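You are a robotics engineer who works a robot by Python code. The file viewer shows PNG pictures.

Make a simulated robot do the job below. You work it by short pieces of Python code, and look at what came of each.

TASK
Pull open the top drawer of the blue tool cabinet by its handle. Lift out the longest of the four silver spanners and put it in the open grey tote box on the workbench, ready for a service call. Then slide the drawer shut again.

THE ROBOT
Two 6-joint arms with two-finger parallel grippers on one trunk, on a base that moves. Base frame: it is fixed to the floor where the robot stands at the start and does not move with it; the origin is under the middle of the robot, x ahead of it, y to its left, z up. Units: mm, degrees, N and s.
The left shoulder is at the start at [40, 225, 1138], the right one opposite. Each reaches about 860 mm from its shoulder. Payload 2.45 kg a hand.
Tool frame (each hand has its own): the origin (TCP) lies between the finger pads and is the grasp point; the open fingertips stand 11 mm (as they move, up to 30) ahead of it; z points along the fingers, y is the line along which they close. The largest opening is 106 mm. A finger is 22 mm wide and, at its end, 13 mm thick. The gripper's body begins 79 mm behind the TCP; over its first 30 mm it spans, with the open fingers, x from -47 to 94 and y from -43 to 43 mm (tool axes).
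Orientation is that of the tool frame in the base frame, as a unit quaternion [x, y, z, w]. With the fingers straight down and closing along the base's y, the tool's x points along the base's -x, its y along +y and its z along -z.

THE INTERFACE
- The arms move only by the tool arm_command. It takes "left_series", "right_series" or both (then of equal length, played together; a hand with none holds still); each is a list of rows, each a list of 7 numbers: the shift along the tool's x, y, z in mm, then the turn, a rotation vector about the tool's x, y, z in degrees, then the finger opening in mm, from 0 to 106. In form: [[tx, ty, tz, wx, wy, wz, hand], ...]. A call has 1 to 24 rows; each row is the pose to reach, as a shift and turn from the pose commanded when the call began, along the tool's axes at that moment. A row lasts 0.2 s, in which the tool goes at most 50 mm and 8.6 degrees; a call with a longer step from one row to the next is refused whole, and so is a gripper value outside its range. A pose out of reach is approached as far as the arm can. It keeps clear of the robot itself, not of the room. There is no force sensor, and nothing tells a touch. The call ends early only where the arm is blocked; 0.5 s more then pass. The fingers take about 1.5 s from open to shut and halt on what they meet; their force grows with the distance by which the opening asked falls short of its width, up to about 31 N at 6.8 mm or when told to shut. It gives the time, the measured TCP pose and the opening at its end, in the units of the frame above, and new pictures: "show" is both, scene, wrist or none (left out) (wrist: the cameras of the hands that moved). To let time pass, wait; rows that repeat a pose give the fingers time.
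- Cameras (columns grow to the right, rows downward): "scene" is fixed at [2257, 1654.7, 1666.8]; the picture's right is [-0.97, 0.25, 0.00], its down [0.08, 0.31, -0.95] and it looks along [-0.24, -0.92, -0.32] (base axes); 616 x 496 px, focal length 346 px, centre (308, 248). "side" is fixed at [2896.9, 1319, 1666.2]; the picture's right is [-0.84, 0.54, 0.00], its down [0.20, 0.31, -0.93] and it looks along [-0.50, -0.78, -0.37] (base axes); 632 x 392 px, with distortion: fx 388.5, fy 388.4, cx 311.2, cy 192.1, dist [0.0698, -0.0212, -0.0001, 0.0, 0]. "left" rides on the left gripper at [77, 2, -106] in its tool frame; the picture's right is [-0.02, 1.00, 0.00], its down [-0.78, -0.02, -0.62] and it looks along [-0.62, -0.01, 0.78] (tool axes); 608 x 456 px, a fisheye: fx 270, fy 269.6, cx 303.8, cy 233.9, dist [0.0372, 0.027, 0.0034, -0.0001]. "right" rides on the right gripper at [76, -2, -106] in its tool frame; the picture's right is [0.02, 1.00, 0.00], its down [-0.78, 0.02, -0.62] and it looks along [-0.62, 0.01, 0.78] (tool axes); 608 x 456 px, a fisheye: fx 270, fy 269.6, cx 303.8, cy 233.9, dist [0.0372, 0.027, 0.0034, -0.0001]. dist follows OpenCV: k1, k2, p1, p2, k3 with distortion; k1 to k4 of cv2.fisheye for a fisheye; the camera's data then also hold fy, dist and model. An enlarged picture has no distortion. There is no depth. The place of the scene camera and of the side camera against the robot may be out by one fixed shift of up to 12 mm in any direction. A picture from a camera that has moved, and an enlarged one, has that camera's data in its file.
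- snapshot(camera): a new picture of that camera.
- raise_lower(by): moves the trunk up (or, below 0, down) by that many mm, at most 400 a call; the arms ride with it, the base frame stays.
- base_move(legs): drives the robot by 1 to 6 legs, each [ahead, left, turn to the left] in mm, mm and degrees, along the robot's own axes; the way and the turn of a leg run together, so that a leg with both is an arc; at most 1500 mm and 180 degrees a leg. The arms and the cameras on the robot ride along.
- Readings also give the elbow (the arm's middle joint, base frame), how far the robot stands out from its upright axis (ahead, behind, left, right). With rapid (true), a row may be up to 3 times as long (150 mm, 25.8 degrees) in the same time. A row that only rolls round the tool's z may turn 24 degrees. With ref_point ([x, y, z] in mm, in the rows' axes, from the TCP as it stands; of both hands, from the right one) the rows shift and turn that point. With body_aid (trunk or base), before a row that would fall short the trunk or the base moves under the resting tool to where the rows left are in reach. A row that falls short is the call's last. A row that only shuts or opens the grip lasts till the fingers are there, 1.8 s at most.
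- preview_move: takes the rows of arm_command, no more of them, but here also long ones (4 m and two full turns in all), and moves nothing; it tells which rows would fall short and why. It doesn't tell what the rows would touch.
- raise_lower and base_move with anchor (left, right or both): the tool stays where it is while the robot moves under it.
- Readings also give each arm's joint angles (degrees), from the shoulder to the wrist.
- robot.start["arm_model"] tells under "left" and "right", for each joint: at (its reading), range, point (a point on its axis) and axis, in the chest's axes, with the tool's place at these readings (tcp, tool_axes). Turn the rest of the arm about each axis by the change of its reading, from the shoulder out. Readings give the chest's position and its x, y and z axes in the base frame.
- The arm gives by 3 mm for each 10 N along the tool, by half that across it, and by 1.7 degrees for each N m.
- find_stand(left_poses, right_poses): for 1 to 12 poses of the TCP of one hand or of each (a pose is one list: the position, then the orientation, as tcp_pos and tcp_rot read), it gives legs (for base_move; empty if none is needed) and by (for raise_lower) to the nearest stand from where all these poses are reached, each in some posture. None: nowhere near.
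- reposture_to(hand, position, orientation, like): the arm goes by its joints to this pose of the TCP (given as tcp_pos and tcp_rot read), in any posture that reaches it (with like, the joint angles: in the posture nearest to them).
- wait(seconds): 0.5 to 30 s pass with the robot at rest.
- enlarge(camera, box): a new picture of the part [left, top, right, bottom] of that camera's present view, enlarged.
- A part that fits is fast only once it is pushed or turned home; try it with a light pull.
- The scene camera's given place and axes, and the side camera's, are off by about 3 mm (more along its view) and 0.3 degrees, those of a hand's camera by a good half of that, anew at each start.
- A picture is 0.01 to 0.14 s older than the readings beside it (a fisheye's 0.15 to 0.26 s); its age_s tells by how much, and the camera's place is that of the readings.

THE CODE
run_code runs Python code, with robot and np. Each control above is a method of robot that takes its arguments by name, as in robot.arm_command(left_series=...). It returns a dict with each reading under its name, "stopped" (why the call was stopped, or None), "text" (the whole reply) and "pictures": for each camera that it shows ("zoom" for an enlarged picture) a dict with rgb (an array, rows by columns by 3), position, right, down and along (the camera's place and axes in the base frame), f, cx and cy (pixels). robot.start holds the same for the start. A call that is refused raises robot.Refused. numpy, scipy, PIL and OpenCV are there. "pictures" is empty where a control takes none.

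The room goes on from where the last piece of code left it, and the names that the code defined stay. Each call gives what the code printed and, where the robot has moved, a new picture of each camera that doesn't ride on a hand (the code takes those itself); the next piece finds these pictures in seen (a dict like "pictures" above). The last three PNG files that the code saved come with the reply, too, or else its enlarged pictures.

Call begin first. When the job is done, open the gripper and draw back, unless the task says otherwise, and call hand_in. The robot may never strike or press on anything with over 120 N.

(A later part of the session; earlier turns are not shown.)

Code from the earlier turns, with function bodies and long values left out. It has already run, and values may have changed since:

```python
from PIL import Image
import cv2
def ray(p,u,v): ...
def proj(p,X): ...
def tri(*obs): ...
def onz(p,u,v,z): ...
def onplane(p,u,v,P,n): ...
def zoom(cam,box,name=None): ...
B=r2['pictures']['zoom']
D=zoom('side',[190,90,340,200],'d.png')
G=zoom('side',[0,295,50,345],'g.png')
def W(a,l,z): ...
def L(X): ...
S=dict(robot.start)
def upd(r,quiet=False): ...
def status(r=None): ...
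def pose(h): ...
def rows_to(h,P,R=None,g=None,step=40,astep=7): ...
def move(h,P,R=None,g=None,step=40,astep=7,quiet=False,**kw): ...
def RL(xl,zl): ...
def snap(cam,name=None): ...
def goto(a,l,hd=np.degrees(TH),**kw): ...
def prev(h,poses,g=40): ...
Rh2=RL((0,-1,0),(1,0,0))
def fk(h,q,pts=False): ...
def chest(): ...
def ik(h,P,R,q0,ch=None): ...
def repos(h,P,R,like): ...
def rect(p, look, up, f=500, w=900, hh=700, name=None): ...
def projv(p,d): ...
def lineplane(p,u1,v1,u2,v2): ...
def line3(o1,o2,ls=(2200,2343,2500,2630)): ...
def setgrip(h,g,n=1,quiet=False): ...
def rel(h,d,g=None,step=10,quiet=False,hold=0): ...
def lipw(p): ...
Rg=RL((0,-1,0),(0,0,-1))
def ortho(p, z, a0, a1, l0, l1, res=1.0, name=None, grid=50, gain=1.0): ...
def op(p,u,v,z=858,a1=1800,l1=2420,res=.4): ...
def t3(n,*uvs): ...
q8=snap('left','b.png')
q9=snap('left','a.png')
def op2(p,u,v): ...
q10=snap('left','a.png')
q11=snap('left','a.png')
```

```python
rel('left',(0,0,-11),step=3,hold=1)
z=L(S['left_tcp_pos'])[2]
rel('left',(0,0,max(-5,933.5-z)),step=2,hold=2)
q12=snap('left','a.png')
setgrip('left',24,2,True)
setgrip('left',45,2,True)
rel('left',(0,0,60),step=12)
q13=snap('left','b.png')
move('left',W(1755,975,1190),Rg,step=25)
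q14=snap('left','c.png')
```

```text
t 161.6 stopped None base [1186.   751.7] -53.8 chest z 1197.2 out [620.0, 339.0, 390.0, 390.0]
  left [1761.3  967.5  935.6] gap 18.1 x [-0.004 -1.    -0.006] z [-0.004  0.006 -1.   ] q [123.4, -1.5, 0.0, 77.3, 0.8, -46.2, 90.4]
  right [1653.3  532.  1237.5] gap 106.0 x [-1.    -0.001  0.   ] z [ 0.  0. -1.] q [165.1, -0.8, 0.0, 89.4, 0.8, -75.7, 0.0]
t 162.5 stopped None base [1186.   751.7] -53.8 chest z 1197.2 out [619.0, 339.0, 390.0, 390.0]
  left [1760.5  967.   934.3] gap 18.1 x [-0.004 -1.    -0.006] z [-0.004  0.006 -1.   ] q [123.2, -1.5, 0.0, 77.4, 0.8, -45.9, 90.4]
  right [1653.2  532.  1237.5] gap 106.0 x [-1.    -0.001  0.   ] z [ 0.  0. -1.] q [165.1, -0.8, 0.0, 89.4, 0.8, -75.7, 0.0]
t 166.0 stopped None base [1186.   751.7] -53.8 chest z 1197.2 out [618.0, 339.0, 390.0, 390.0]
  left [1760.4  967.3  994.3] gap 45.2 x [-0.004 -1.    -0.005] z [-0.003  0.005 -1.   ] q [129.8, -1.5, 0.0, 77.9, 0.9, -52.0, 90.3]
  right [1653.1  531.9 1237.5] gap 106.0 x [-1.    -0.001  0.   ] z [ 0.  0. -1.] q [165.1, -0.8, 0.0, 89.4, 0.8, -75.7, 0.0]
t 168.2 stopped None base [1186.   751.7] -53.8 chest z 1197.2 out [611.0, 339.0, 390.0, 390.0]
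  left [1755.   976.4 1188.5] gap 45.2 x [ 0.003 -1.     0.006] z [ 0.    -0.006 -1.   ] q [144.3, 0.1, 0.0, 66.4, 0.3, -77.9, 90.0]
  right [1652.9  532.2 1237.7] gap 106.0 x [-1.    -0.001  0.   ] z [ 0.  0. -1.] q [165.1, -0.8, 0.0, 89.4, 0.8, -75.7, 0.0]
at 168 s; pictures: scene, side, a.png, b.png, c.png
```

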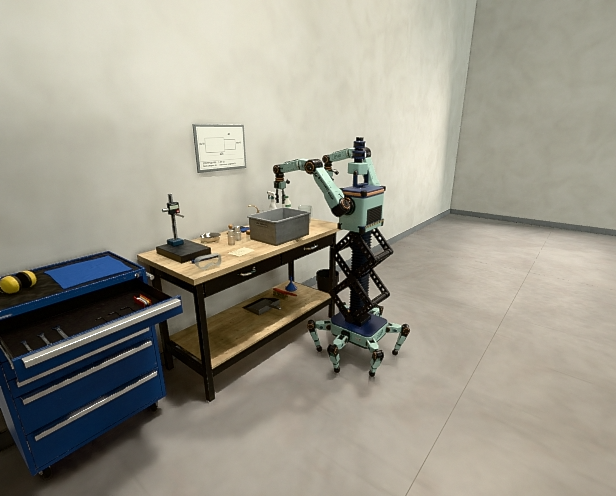

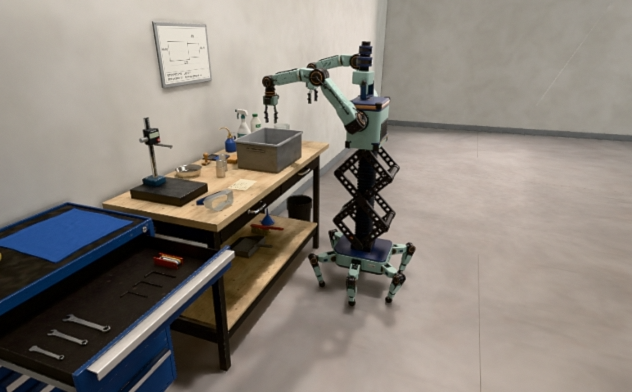

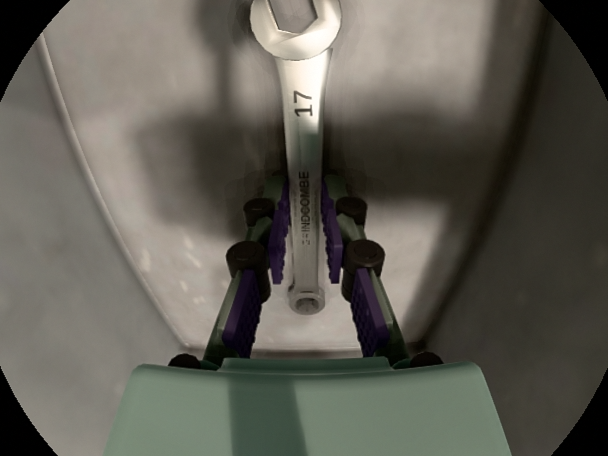

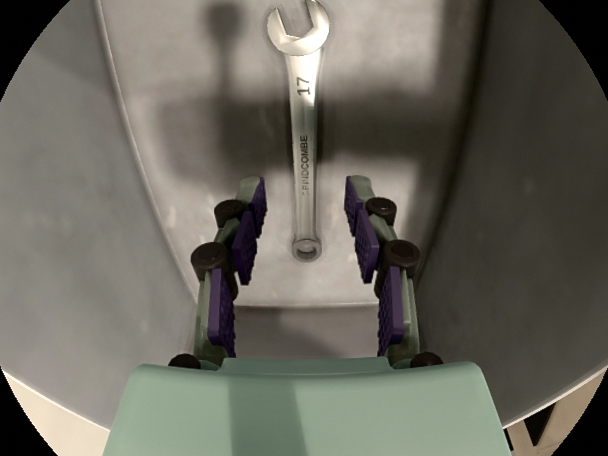

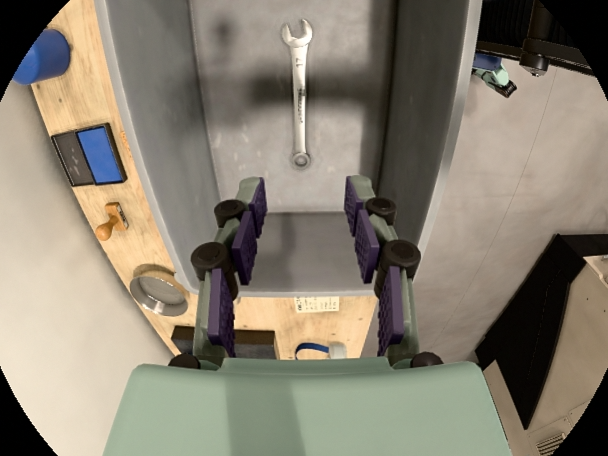

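```python
move('left',W(1690,976,1200),Rg,quiet=True)
goto(700,752,hd=S['robot x, y, heading'][2])
goto(700,2118,hd=S['robot x, y, heading'][2])
upd(robot.raise_lower(by=-60))
b=S['robot x, y, heading'];bl=L([b[0],b[1],0])
repos('left',W(bl[0]+560,2343,1080),Rh2,[141,0,0,130,0,80,90])
move('left',W(1280,2343,915),Rh2,g=52,step=25)
pd=snap('left','a.png')
```

```text
t 177.7 stopped None base [711.1 753.3] -53.9 chest z 1196.8 out [547.0, 327.0, 390.0, 388.0]
  left [1211.3  971.  1203.9] gap 45.2 x [ 0.    -1.    -0.002] z [-0.008  0.002 -1.   ] q [157.1, -0.5, 0.0, 84.2, 0.4, -73.3, 90.1]
  right [1174.2  530.6 1237.4] gap 106.0 x [-1.    -0.     0.002] z [-0.002 -0.001 -1.   ] q [165.0, -0.9, 0.0, 89.3, 0.8, -75.8, 0.0]
t 196.0 stopped None base [ 718.4 2107.9] -55.7 chest z 1196.9 out [548.0, 335.0, 389.0, 388.0]
  left [1228.3 2314.6 1204. ] gap 45.2 x [-0.031 -0.999 -0.004] z [-0.007  0.004 -1.   ] q [157.1, -0.6, 0.0, 84.1, 0.4, -73.3, 90.1]
  right [1177.  1875.3 1236. ] gap 106.0 x [-1.     0.031  0.003] z [-0.003  0.001 -1.   ] q [165.0, -0.8, 0.0, 89.3, 0.8, -75.7, 0.0]
t 197.4 stopped None base [ 718.4 2108.1] -55.7 chest z 1138.1 out [545.0, 335.0, 389.0, 388.0]
  left [1225.9 2318.1 1145.5] gap 45.2 x [-0.029 -1.    -0.002] z [-0.006  0.002 -1.   ] q [157.1, -0.7, 0.0, 84.1, 0.5, -73.4, 90.1]
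  right [1174.8 1880.4 1180.2] gap 106.0 x [-1.     0.031  0.   ] z [ 0.  0. -1.] q [165.1, -0.8, 0.0, 89.3, 0.8, -75.8, 0.0]
ik [144.5   7.1   0.  134.2  -2.3  79.7  84.6] 0.0
t 203.1 stopped None base [ 718.4 2108.1] -55.7 chest z 1138.2 out [583.0, 335.0, 389.0, 388.0]
  left [1277.8 2343.4 1081. ] gap 45.2 x [-0.002 -1.    -0.001] z [ 1.    -0.002  0.   ] q [144.5, 7.4, 0.0, 134.5, -2.6, 80.1, 84.3]
  right [1174.1 1878.3 1178.3] gap 106.0 x [-1.     0.031  0.   ] z [ 0.  0. -1.] q [165.1, -0.8, 0.0, 89.3, 0.8, -75.8, 0.0]
t 205.0 stopped None base [ 718.4 2108.1] -55.7 chest z 1138.2 out [583.0, 335.0, 389.0, 388.0]
  left [1279.7 2342.   914.9] gap 51.9 x [-0.002 -1.    -0.   ] z [ 1.    -0.002  0.004] q [111.7, 4.5, 0.0, 120.0, -2.4, 98.5, 87.9]
  right [1174.2 1878.2 1178.3] gap 106.0 x [-1.     0.031  0.   ] z [ 0.  0. -1.] q [165.1, -0.8, 0.0, 89.3, 0.8, -75.8, 0.0]
at 205 s; pictures: scene, side, a.png
```

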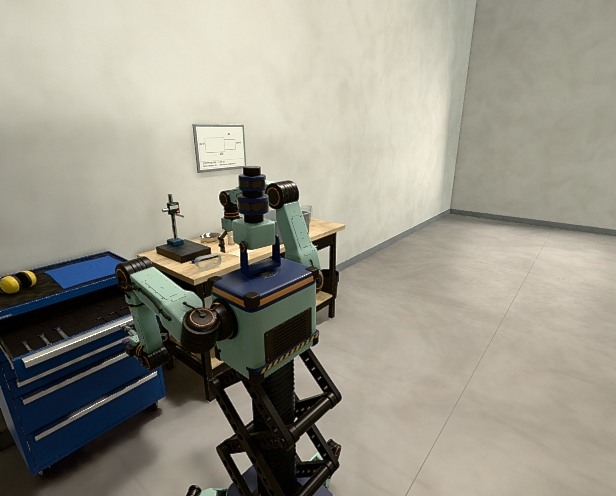

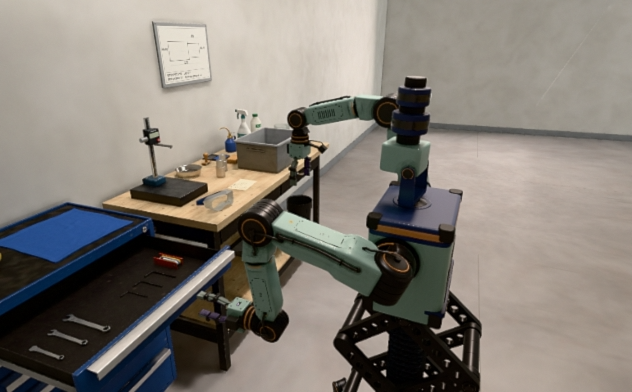

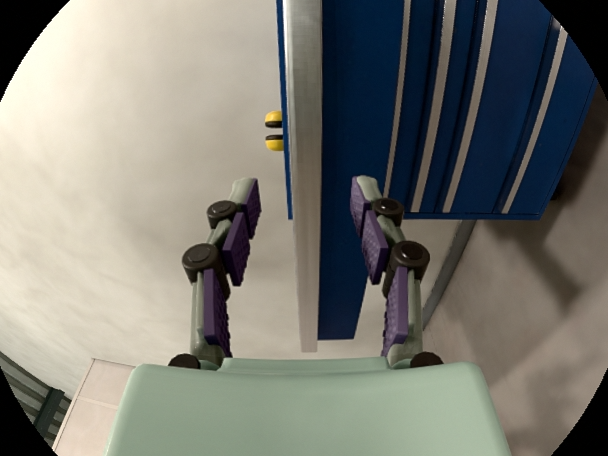

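```python
upd(robot.base_move(legs=[[100,8,1.8]],anchor='left'))
move('left',W(1330,2343,915.5),Rh2,step=15,quiet=True)
move('left',W(1359,2343,915.5),Rh2,step=8);upd(robot.wait(seconds=0.5),True)
pe=snap('left','a.png')
zoom('side',[130,250,250,350],'b.png');
```

```text
t 208.3 stopped None base [ 802.2 2118.6] -54.1 chest z 1136.9 out [510.0, 340.0, 389.0, 390.0]
  left [1274.1 2344.3  915.9] gap 51.9 x [ 0.003 -1.     0.   ] z [1.    0.003 0.   ] q [109.2, -0.3, 0.0, 132.9, 0.6, 113.6, 90.4]
  right [1262.4 1898.  1179.8] gap 106.0 x [-1.     0.002  0.001] z [-0.001 -0.003 -1.   ] q [165.0, -0.8, 0.0, 89.2, 0.8, -75.9, 0.0]
t 211.2 stopped None base [ 802.5 2118.7] -54.1 chest z 1137.4 out [586.0, 340.0, 389.0, 390.0]
  left [1357.7 2342.2  916.6] gap 51.9 x [ 0.003 -1.     0.   ] z [1.    0.003 0.   ] q [112.1, -0.2, 0.0, 119.6, 0.5, 97.5, 90.2]
  right [1264.2 1897.3 1177.8] gap 106.0 x [-1.     0.002  0.004] z [-0.004 -0.    -1.   ] q [165.0, -0.8, 0.0, 89.3, 0.8, -75.9, 0.0]
at 212 s; pictures: scene, side, a.png, b.png
```

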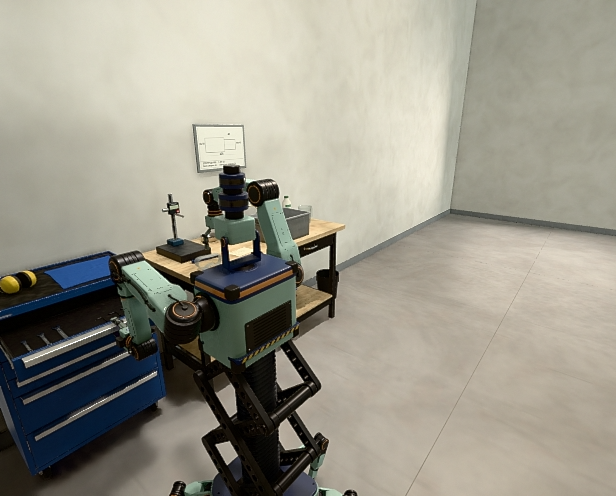

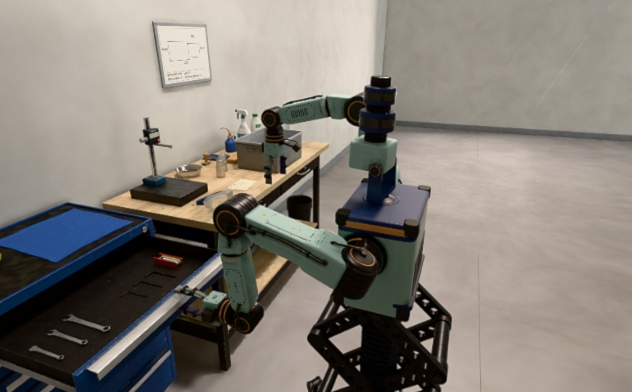

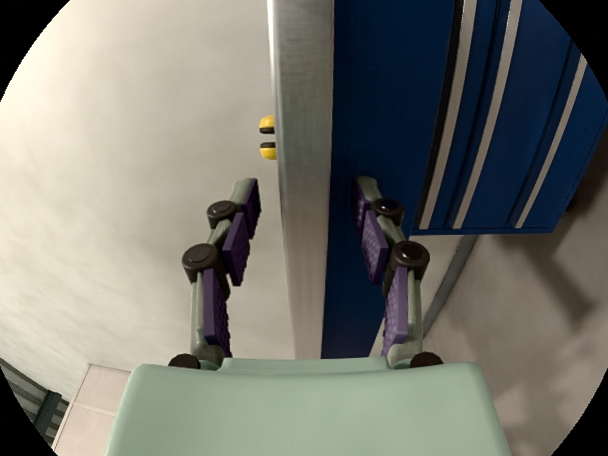

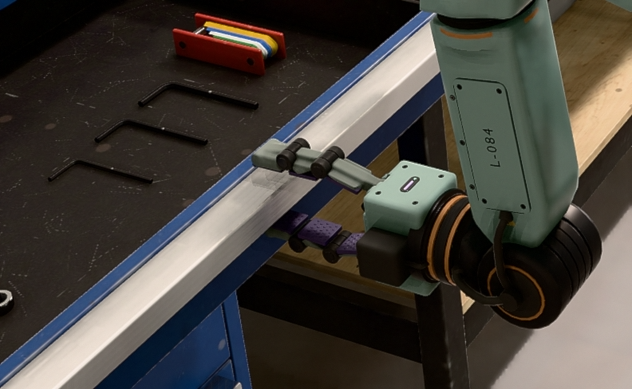

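```python
setgrip('left',0,3)
rel('left',(20,0,0),step=5,quiet=True)
rel('left',(180,0,0),step=8)
pf=snap('left','a.png')
zoom('side',[0,190,240,370],'b.png')
if not S['stopped']:
    setgrip('left',52,2,True)
    upd(robot.base_move(legs=[[180,0,0]],anchor='left'))
pg=snap('left','c.png')
```

```text
t 213.3 stopped None base [ 802.5 2118.7] -54.1 chest z 1137.4 out [588.0, 340.0, 389.0, 390.0]
  left [1357.8 2342.3  916.7] gap 23.2 x [ 0.003 -1.    -0.   ] z [1.    0.003 0.009] q [111.6, -0.2, 0.0, 119.3, 0.5, 98.3, 90.1]
  right [1264.5 1897.3 1177.7] gap 106.0 x [-1.     0.002  0.004] z [-0.004 -0.    -1.   ] q [165.0, -0.8, 0.0, 89.3, 0.8, -75.9, 0.0]
t 219.7 stopped None base [ 802.5 2118.7] -54.1 chest z 1137.7 out [785.0, 339.0, 389.0, 390.0]
  left [1556.1 2342.5  916.5] gap 23.2 x [ 0.004 -1.    -0.001] z [1.    0.004 0.021] q [101.9, -0.1, 0.0, 73.9, 0.6, 63.0, 89.7]
  right [1264.3 1897.9 1179.6] gap 106.0 x [-1.     0.002  0.001] z [-0.001 -0.003 -1.   ] q [165.0, -0.8, 0.0, 89.3, 0.8, -75.9, 0.0]
t 226.2 stopped None base [ 984.  2119.6] -54.1 chest z 1137.6 out [605.0, 341.0, 390.0, 389.0]
  left [1564.2 2338.4  913.3] gap 51.9 x [-0.005 -1.    -0.002] z [ 1.    -0.005 -0.002] q [111.6, -0.5, 0.0, 116.1, 0.5, 94.3, 90.0]
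  right [1451.4 1896.6 1177. ] gap 106.0 x [-1.     0.004  0.005] z [-0.005 -0.003 -1.   ] q [164.9, -0.9, 0.0, 89.2, 0.8, -75.9, 0.0]
at 226 s; pictures: scene, side, a.png, b.png, c.png
```

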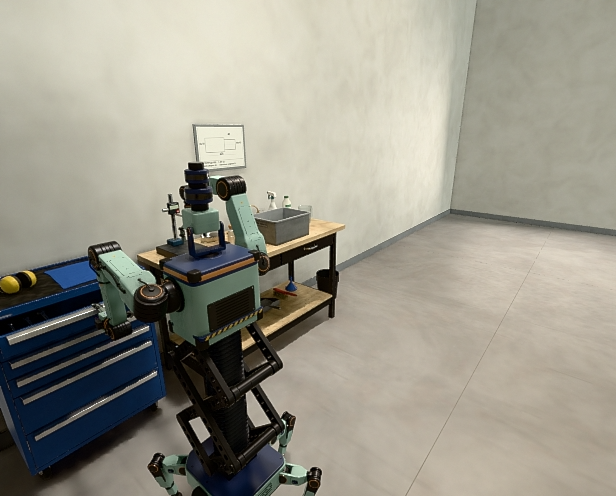

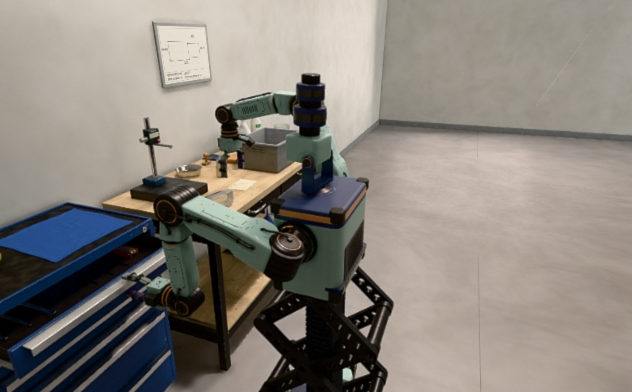

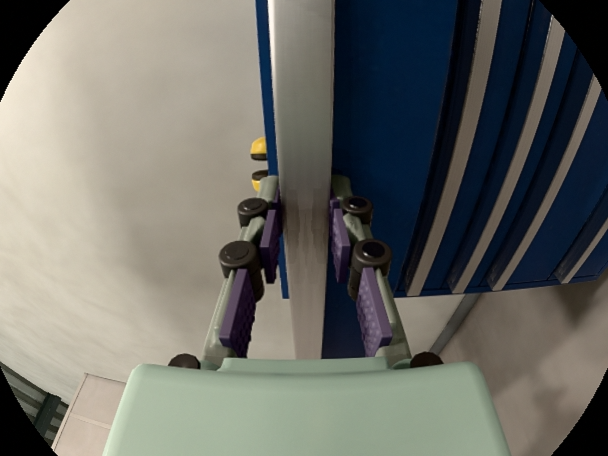

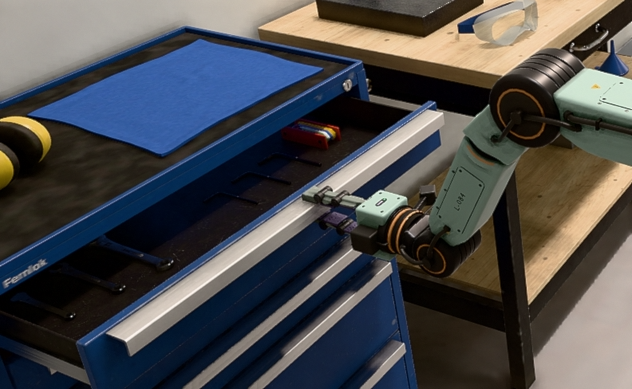

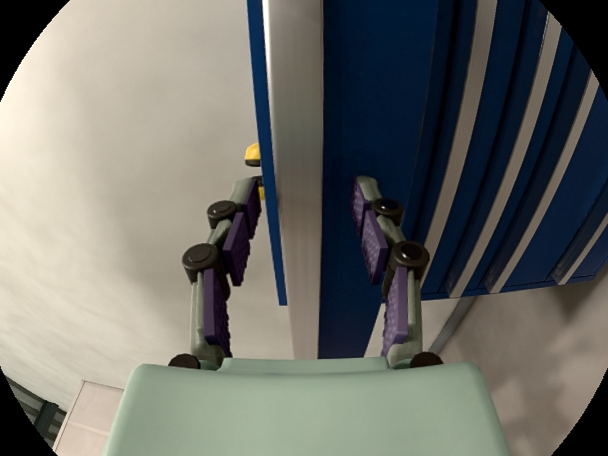

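```python
sd=zoom('side',[0,190,240,370],'a.png')
move('left',W(1552,2343,916),Rh2,step=8);upd(robot.wait(seconds=0.5),True)
ph=snap('left')
im=np.hstack([cv2.resize(p['rgb'][0:220,240:370],None,fx=2.5,fy=2.5,interpolation=cv2.INTER_CUBIC) for p in (pe,pf,pg,ph)])
Image.fromarray(im).save('b.png')
se=zoom('side',[70,240,170,320],'c.png')
```

```text
t 227.1 stopped None base [ 984.2 2119.6] -54.1 chest z 1138.7 out [591.0, 341.0, 390.0, 389.0]
  left [1550.3 2343.2  915.8] gap 51.9 x [-0.002 -1.    -0.003] z [ 1.    -0.002 -0.004] q [112.1, 0.7, 0.0, 118.7, -0.6, 96.4, 89.5]
  right [1450.1 1897.3 1178.2] gap 106.0 x [-1.     0.002  0.004] z [-0.004 -0.002 -1.   ] q [164.9, -0.9, 0.0, 89.2, 0.9, -75.9, 0.0]
at 228 s; pictures: scene, side, a.png, b.png, c.png
```

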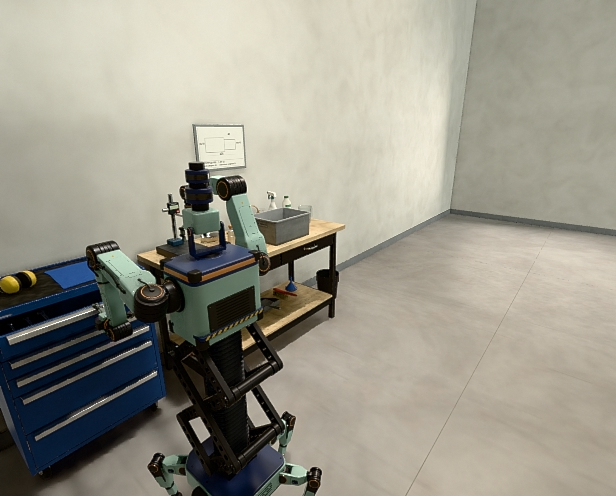

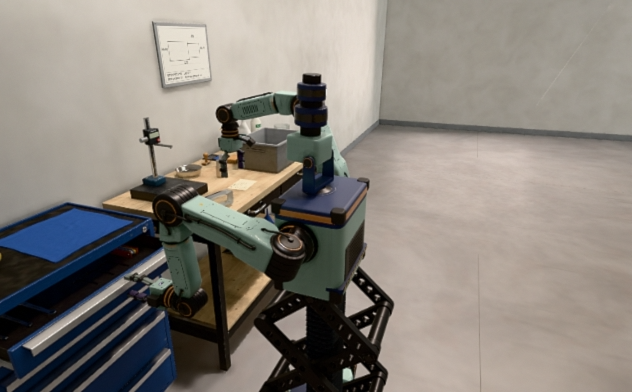

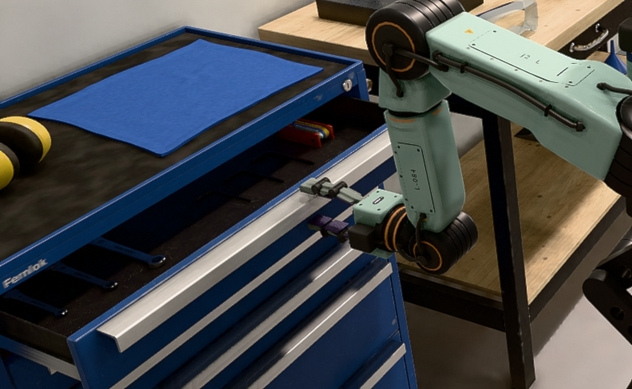

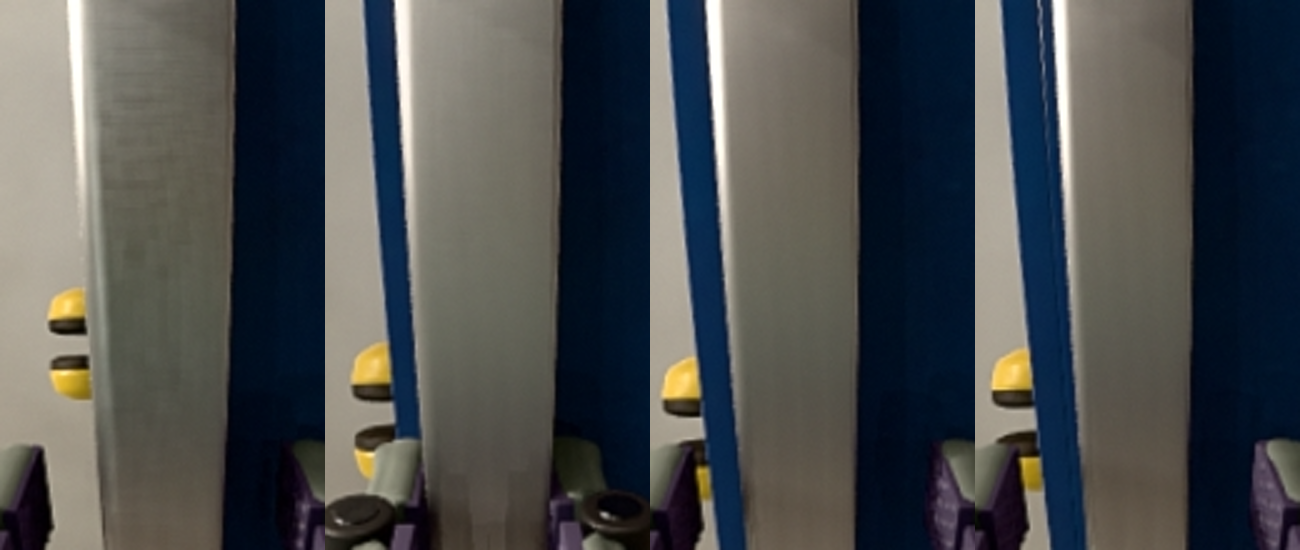

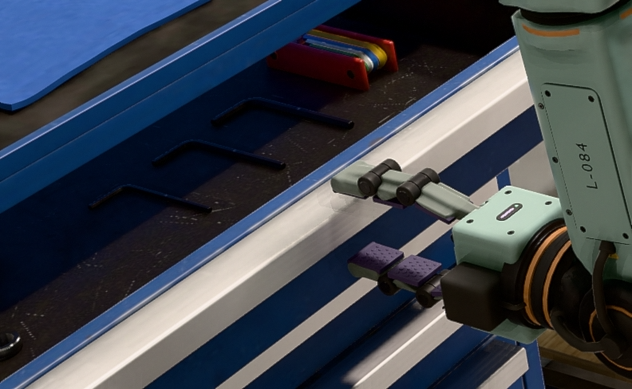

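```python
print(L(onz(sd,130,355,903)),L(onz(sd,121,352,903)))
rel('left',(22,0,0),step=8,hold=1)
setgrip('left',0,3)
a=L(S['left_tcp_pos'])[0]
rel('left',(1715-a,0,0),step=7,hold=1)
pi_=snap('left','a.png')
sf=zoom('side',[0,200,170,340],'b.png')
```

```text
[1569.2 2633.   903. ] [1583.8 2633.5  903. ]
t 228.6 stopped None base [ 984.1 2119.6] -54.1 chest z 1138.9 out [613.0, 341.0, 390.0, 389.0]
  left [1571.5 2342.9  915.5] gap 51.7 x [-0.002 -1.    -0.003] z [ 1.    -0.002 -0.004] q [112.0, 0.4, 0.0, 114.7, -0.4, 92.6, 89.6]
  right [1450.2 1896.  1177.9] gap 106.0 x [-1.     0.002  0.004] z [-0.004 -0.002 -1.   ] q [164.9, -0.9, 0.0, 89.2, 0.8, -75.9, 0.0]
t 229.9 stopped None base [ 984.2 2119.6] -54.1 chest z 1137.6 out [615.0, 341.0, 390.0, 389.0]
  left [1571.1 2344.3  916.6] gap 23.3 x [ 0.001 -1.     0.002] z [1.    0.001 0.011] q [111.6, 0.0, 0.0, 114.4, 0.4, 93.3, 90.0]
  right [1450.  1896.9 1178.7] gap 106.0 x [-1.     0.002  0.004] z [-0.004 -0.002 -1.   ] q [164.9, -0.9, 0.0, 89.2, 0.8, -75.9, 0.0]
t 234.6 stopped None base [ 984.2 2119.6] -54.1 chest z 1137.2 out [758.0, 341.0, 390.0, 389.0]
  left [1715.2 2342.3  915.5] gap 23.3 x [ 0.003 -1.     0.001] z [1.    0.003 0.012] q [104.7, 0.2, 0.0, 82.0, 0.2, 68.0, 89.9]
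  right [1449.8 1895.  1177.9] gap 106.0 x [-1.     0.002  0.004] z [-0.004 -0.002 -1.   ] q [164.9, -0.9, 0.0, 89.2, 0.8, -75.8, 0.0]
at 235 s; pictures: scene, side, a.png, b.png
```

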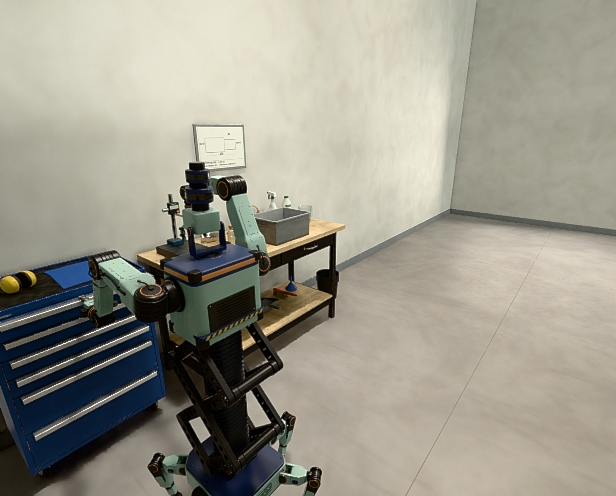

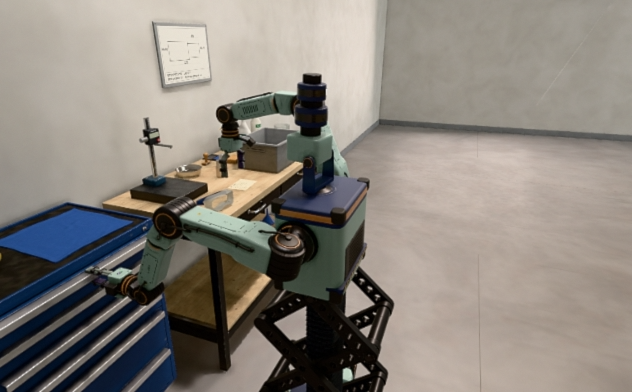

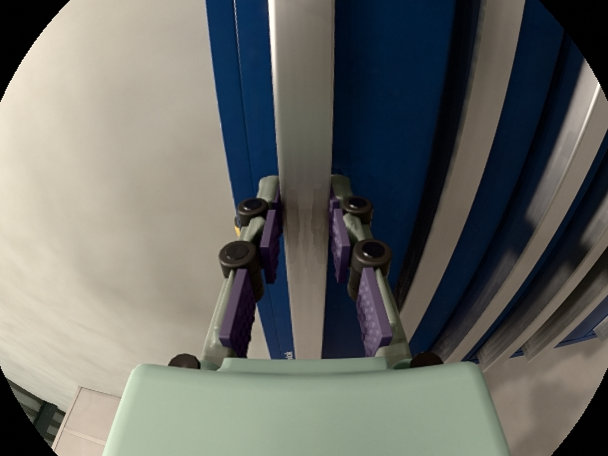

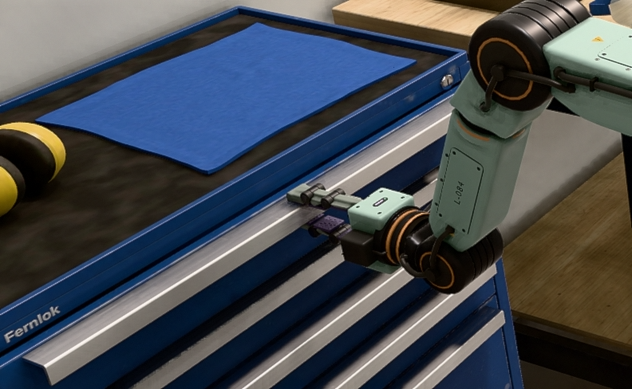

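```python
a0=L(S['left_tcp_pos'])[0]
rel('left',(14,0,0),step=4,quiet=True,hold=1);c=14;print(L(S['left_tcp_pos']))
for i in range(5):
    rel('left',(4,0,0),step=2,quiet=True,hold=1);c+=4
    a=L(S['left_tcp_pos']);lag=a0+c-a[0];print(a,round(lag,1),S['left_finger_gap'])
    if lag>4:break
G2=zoom('side',[0,295,50,345])
Image.fromarray(np.vstack([G['rgb'],G2['rgb']])).save('a.png')
```

```text
[1731.5 2342.2  915.4]
[1732.8 2342.8  916.3] 0.4 23.3
[1733.4 2342.8  916.3] 3.8 23.3
[1733.4 2342.8  916.3] 7.8 23.3
at 238 s; pictures: scene, side, a.png
```

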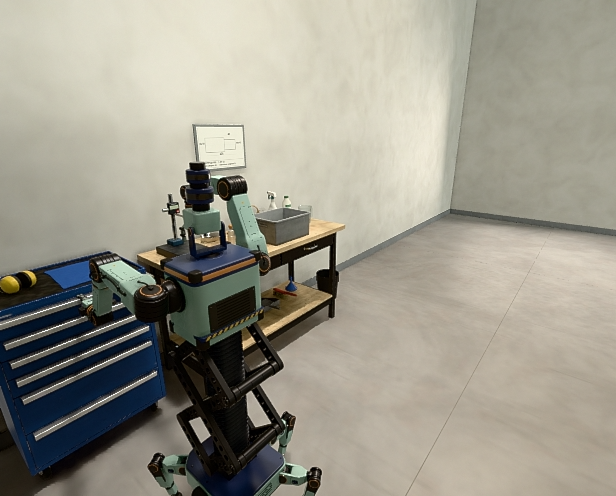

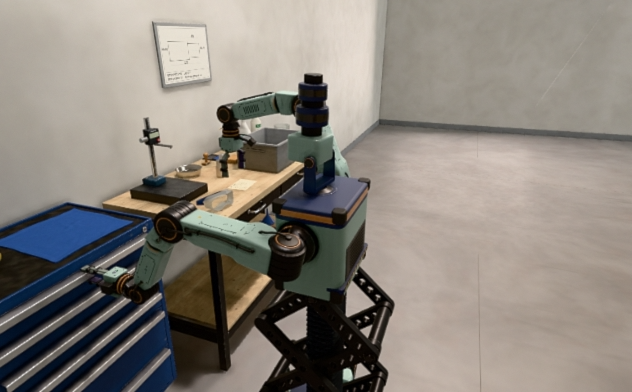

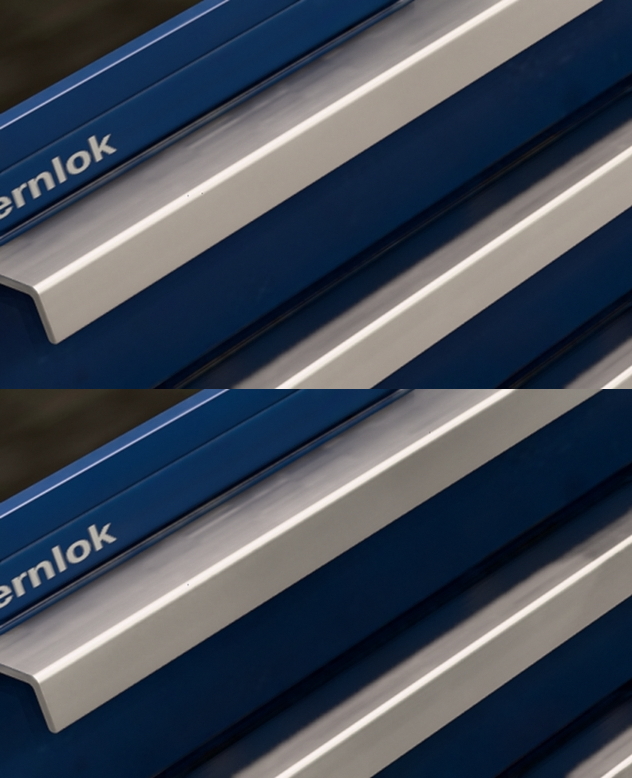

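```python
rel('left',(-4,0,0),step=4,quiet=True)
setgrip('left',52,3,True)
rel('left',(-150,0,0),step=15,quiet=True)
setgrip('left',106,2,True)
upd(robot.base_move(legs=[[-450,0,0]]))
upd(robot.wait(seconds=2),True)
G3=zoom('side',[0,295,50,345])
Image.fromarray(np.vstack([G['rgb'],G3['rgb']])).save('a.png')
B3=zoom('side',[0,180,220,392]);Image.fromarray(np.vstack([B['rgb'],B3['rgb']])).save('b.png')
D3=zoom('side',[190,90,340,200]);Image.fromarray(np.vstack([D['rgb'],D3['rgb']])).save('c.png')
```

```text
t 252.8 stopped None base [ 537.8 2122.4] -54.7 chest z 1137.0 out [613.0, 329.0, 389.0, 389.0]
  left [1145.4 2339.3  912. ] gap 106.1 x [-0.008 -1.    -0.004] z [ 1.    -0.008 -0.   ] q [111.2, 0.2, 0.0, 111.1, 0.2, 89.9, 89.8]
  right [1002.2 1894.1 1177.2] gap 106.0 x [-1.     0.015  0.004] z [-0.004  0.003 -1.   ] q [164.9, -0.9, 0.0, 89.2, 0.8, -75.9, 0.0]
at 255 s; pictures: scene, side, a.png, b.png, c.png
```

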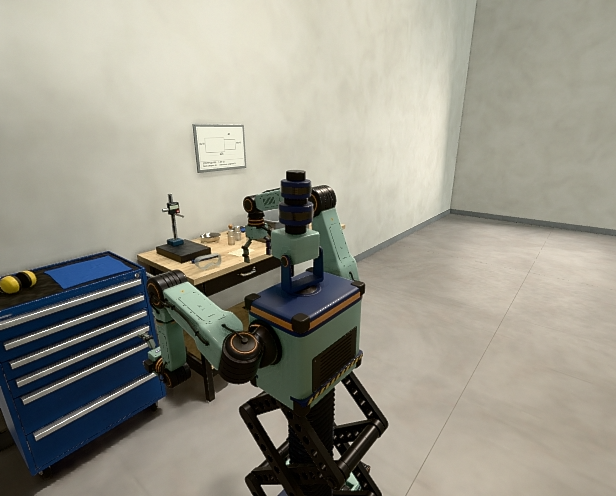

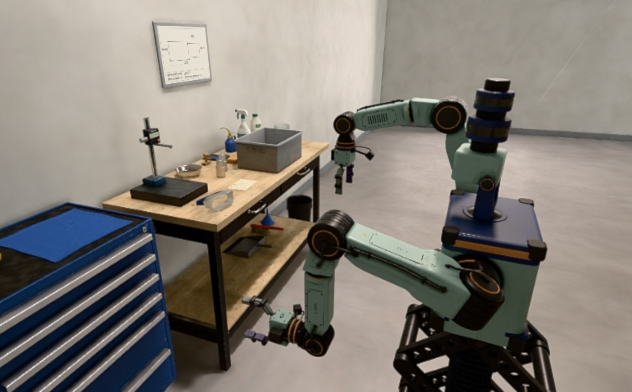

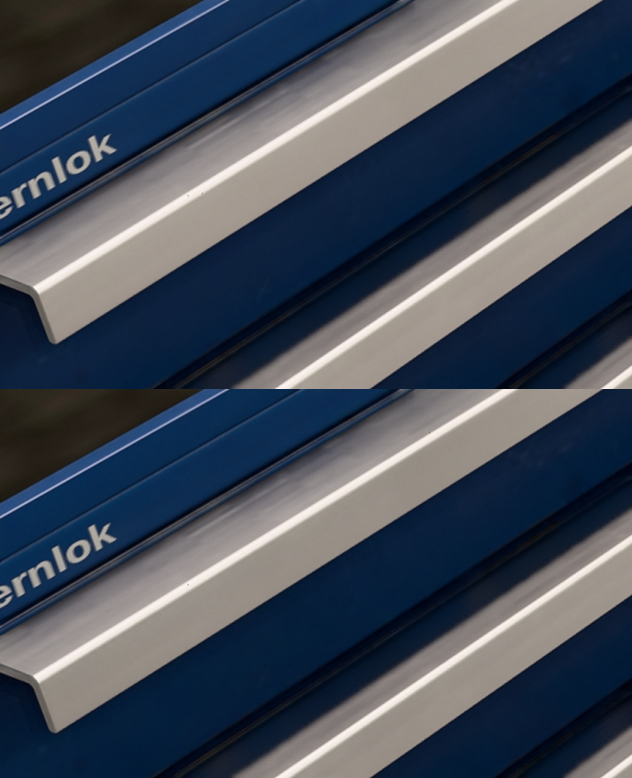

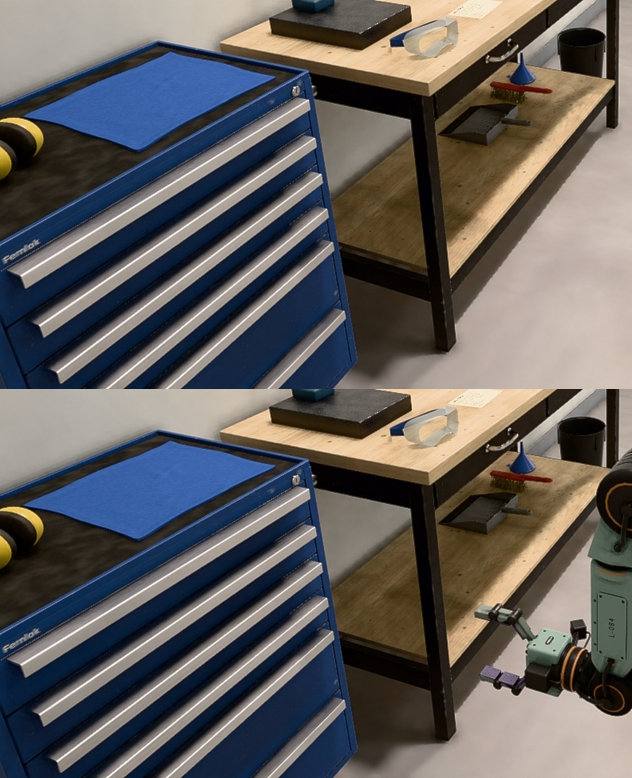

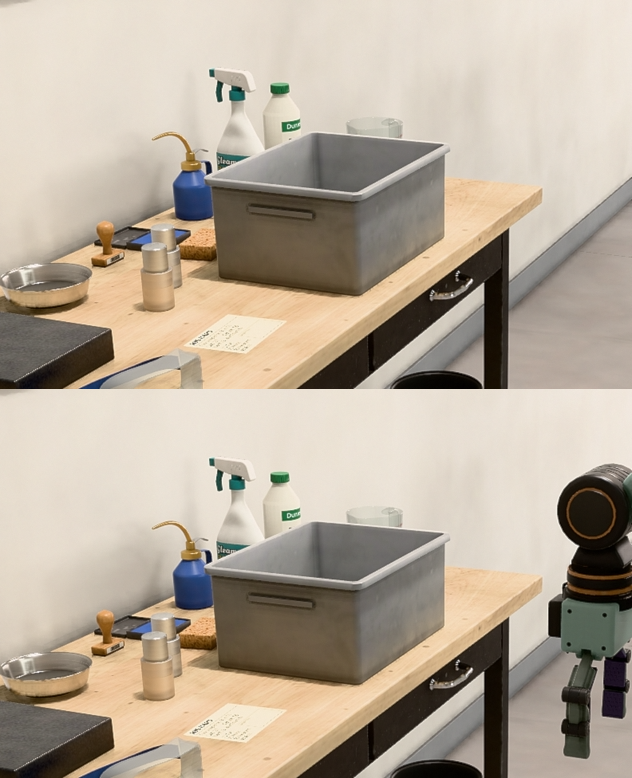

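Request:
hand_in()

```text
Handed in.
```

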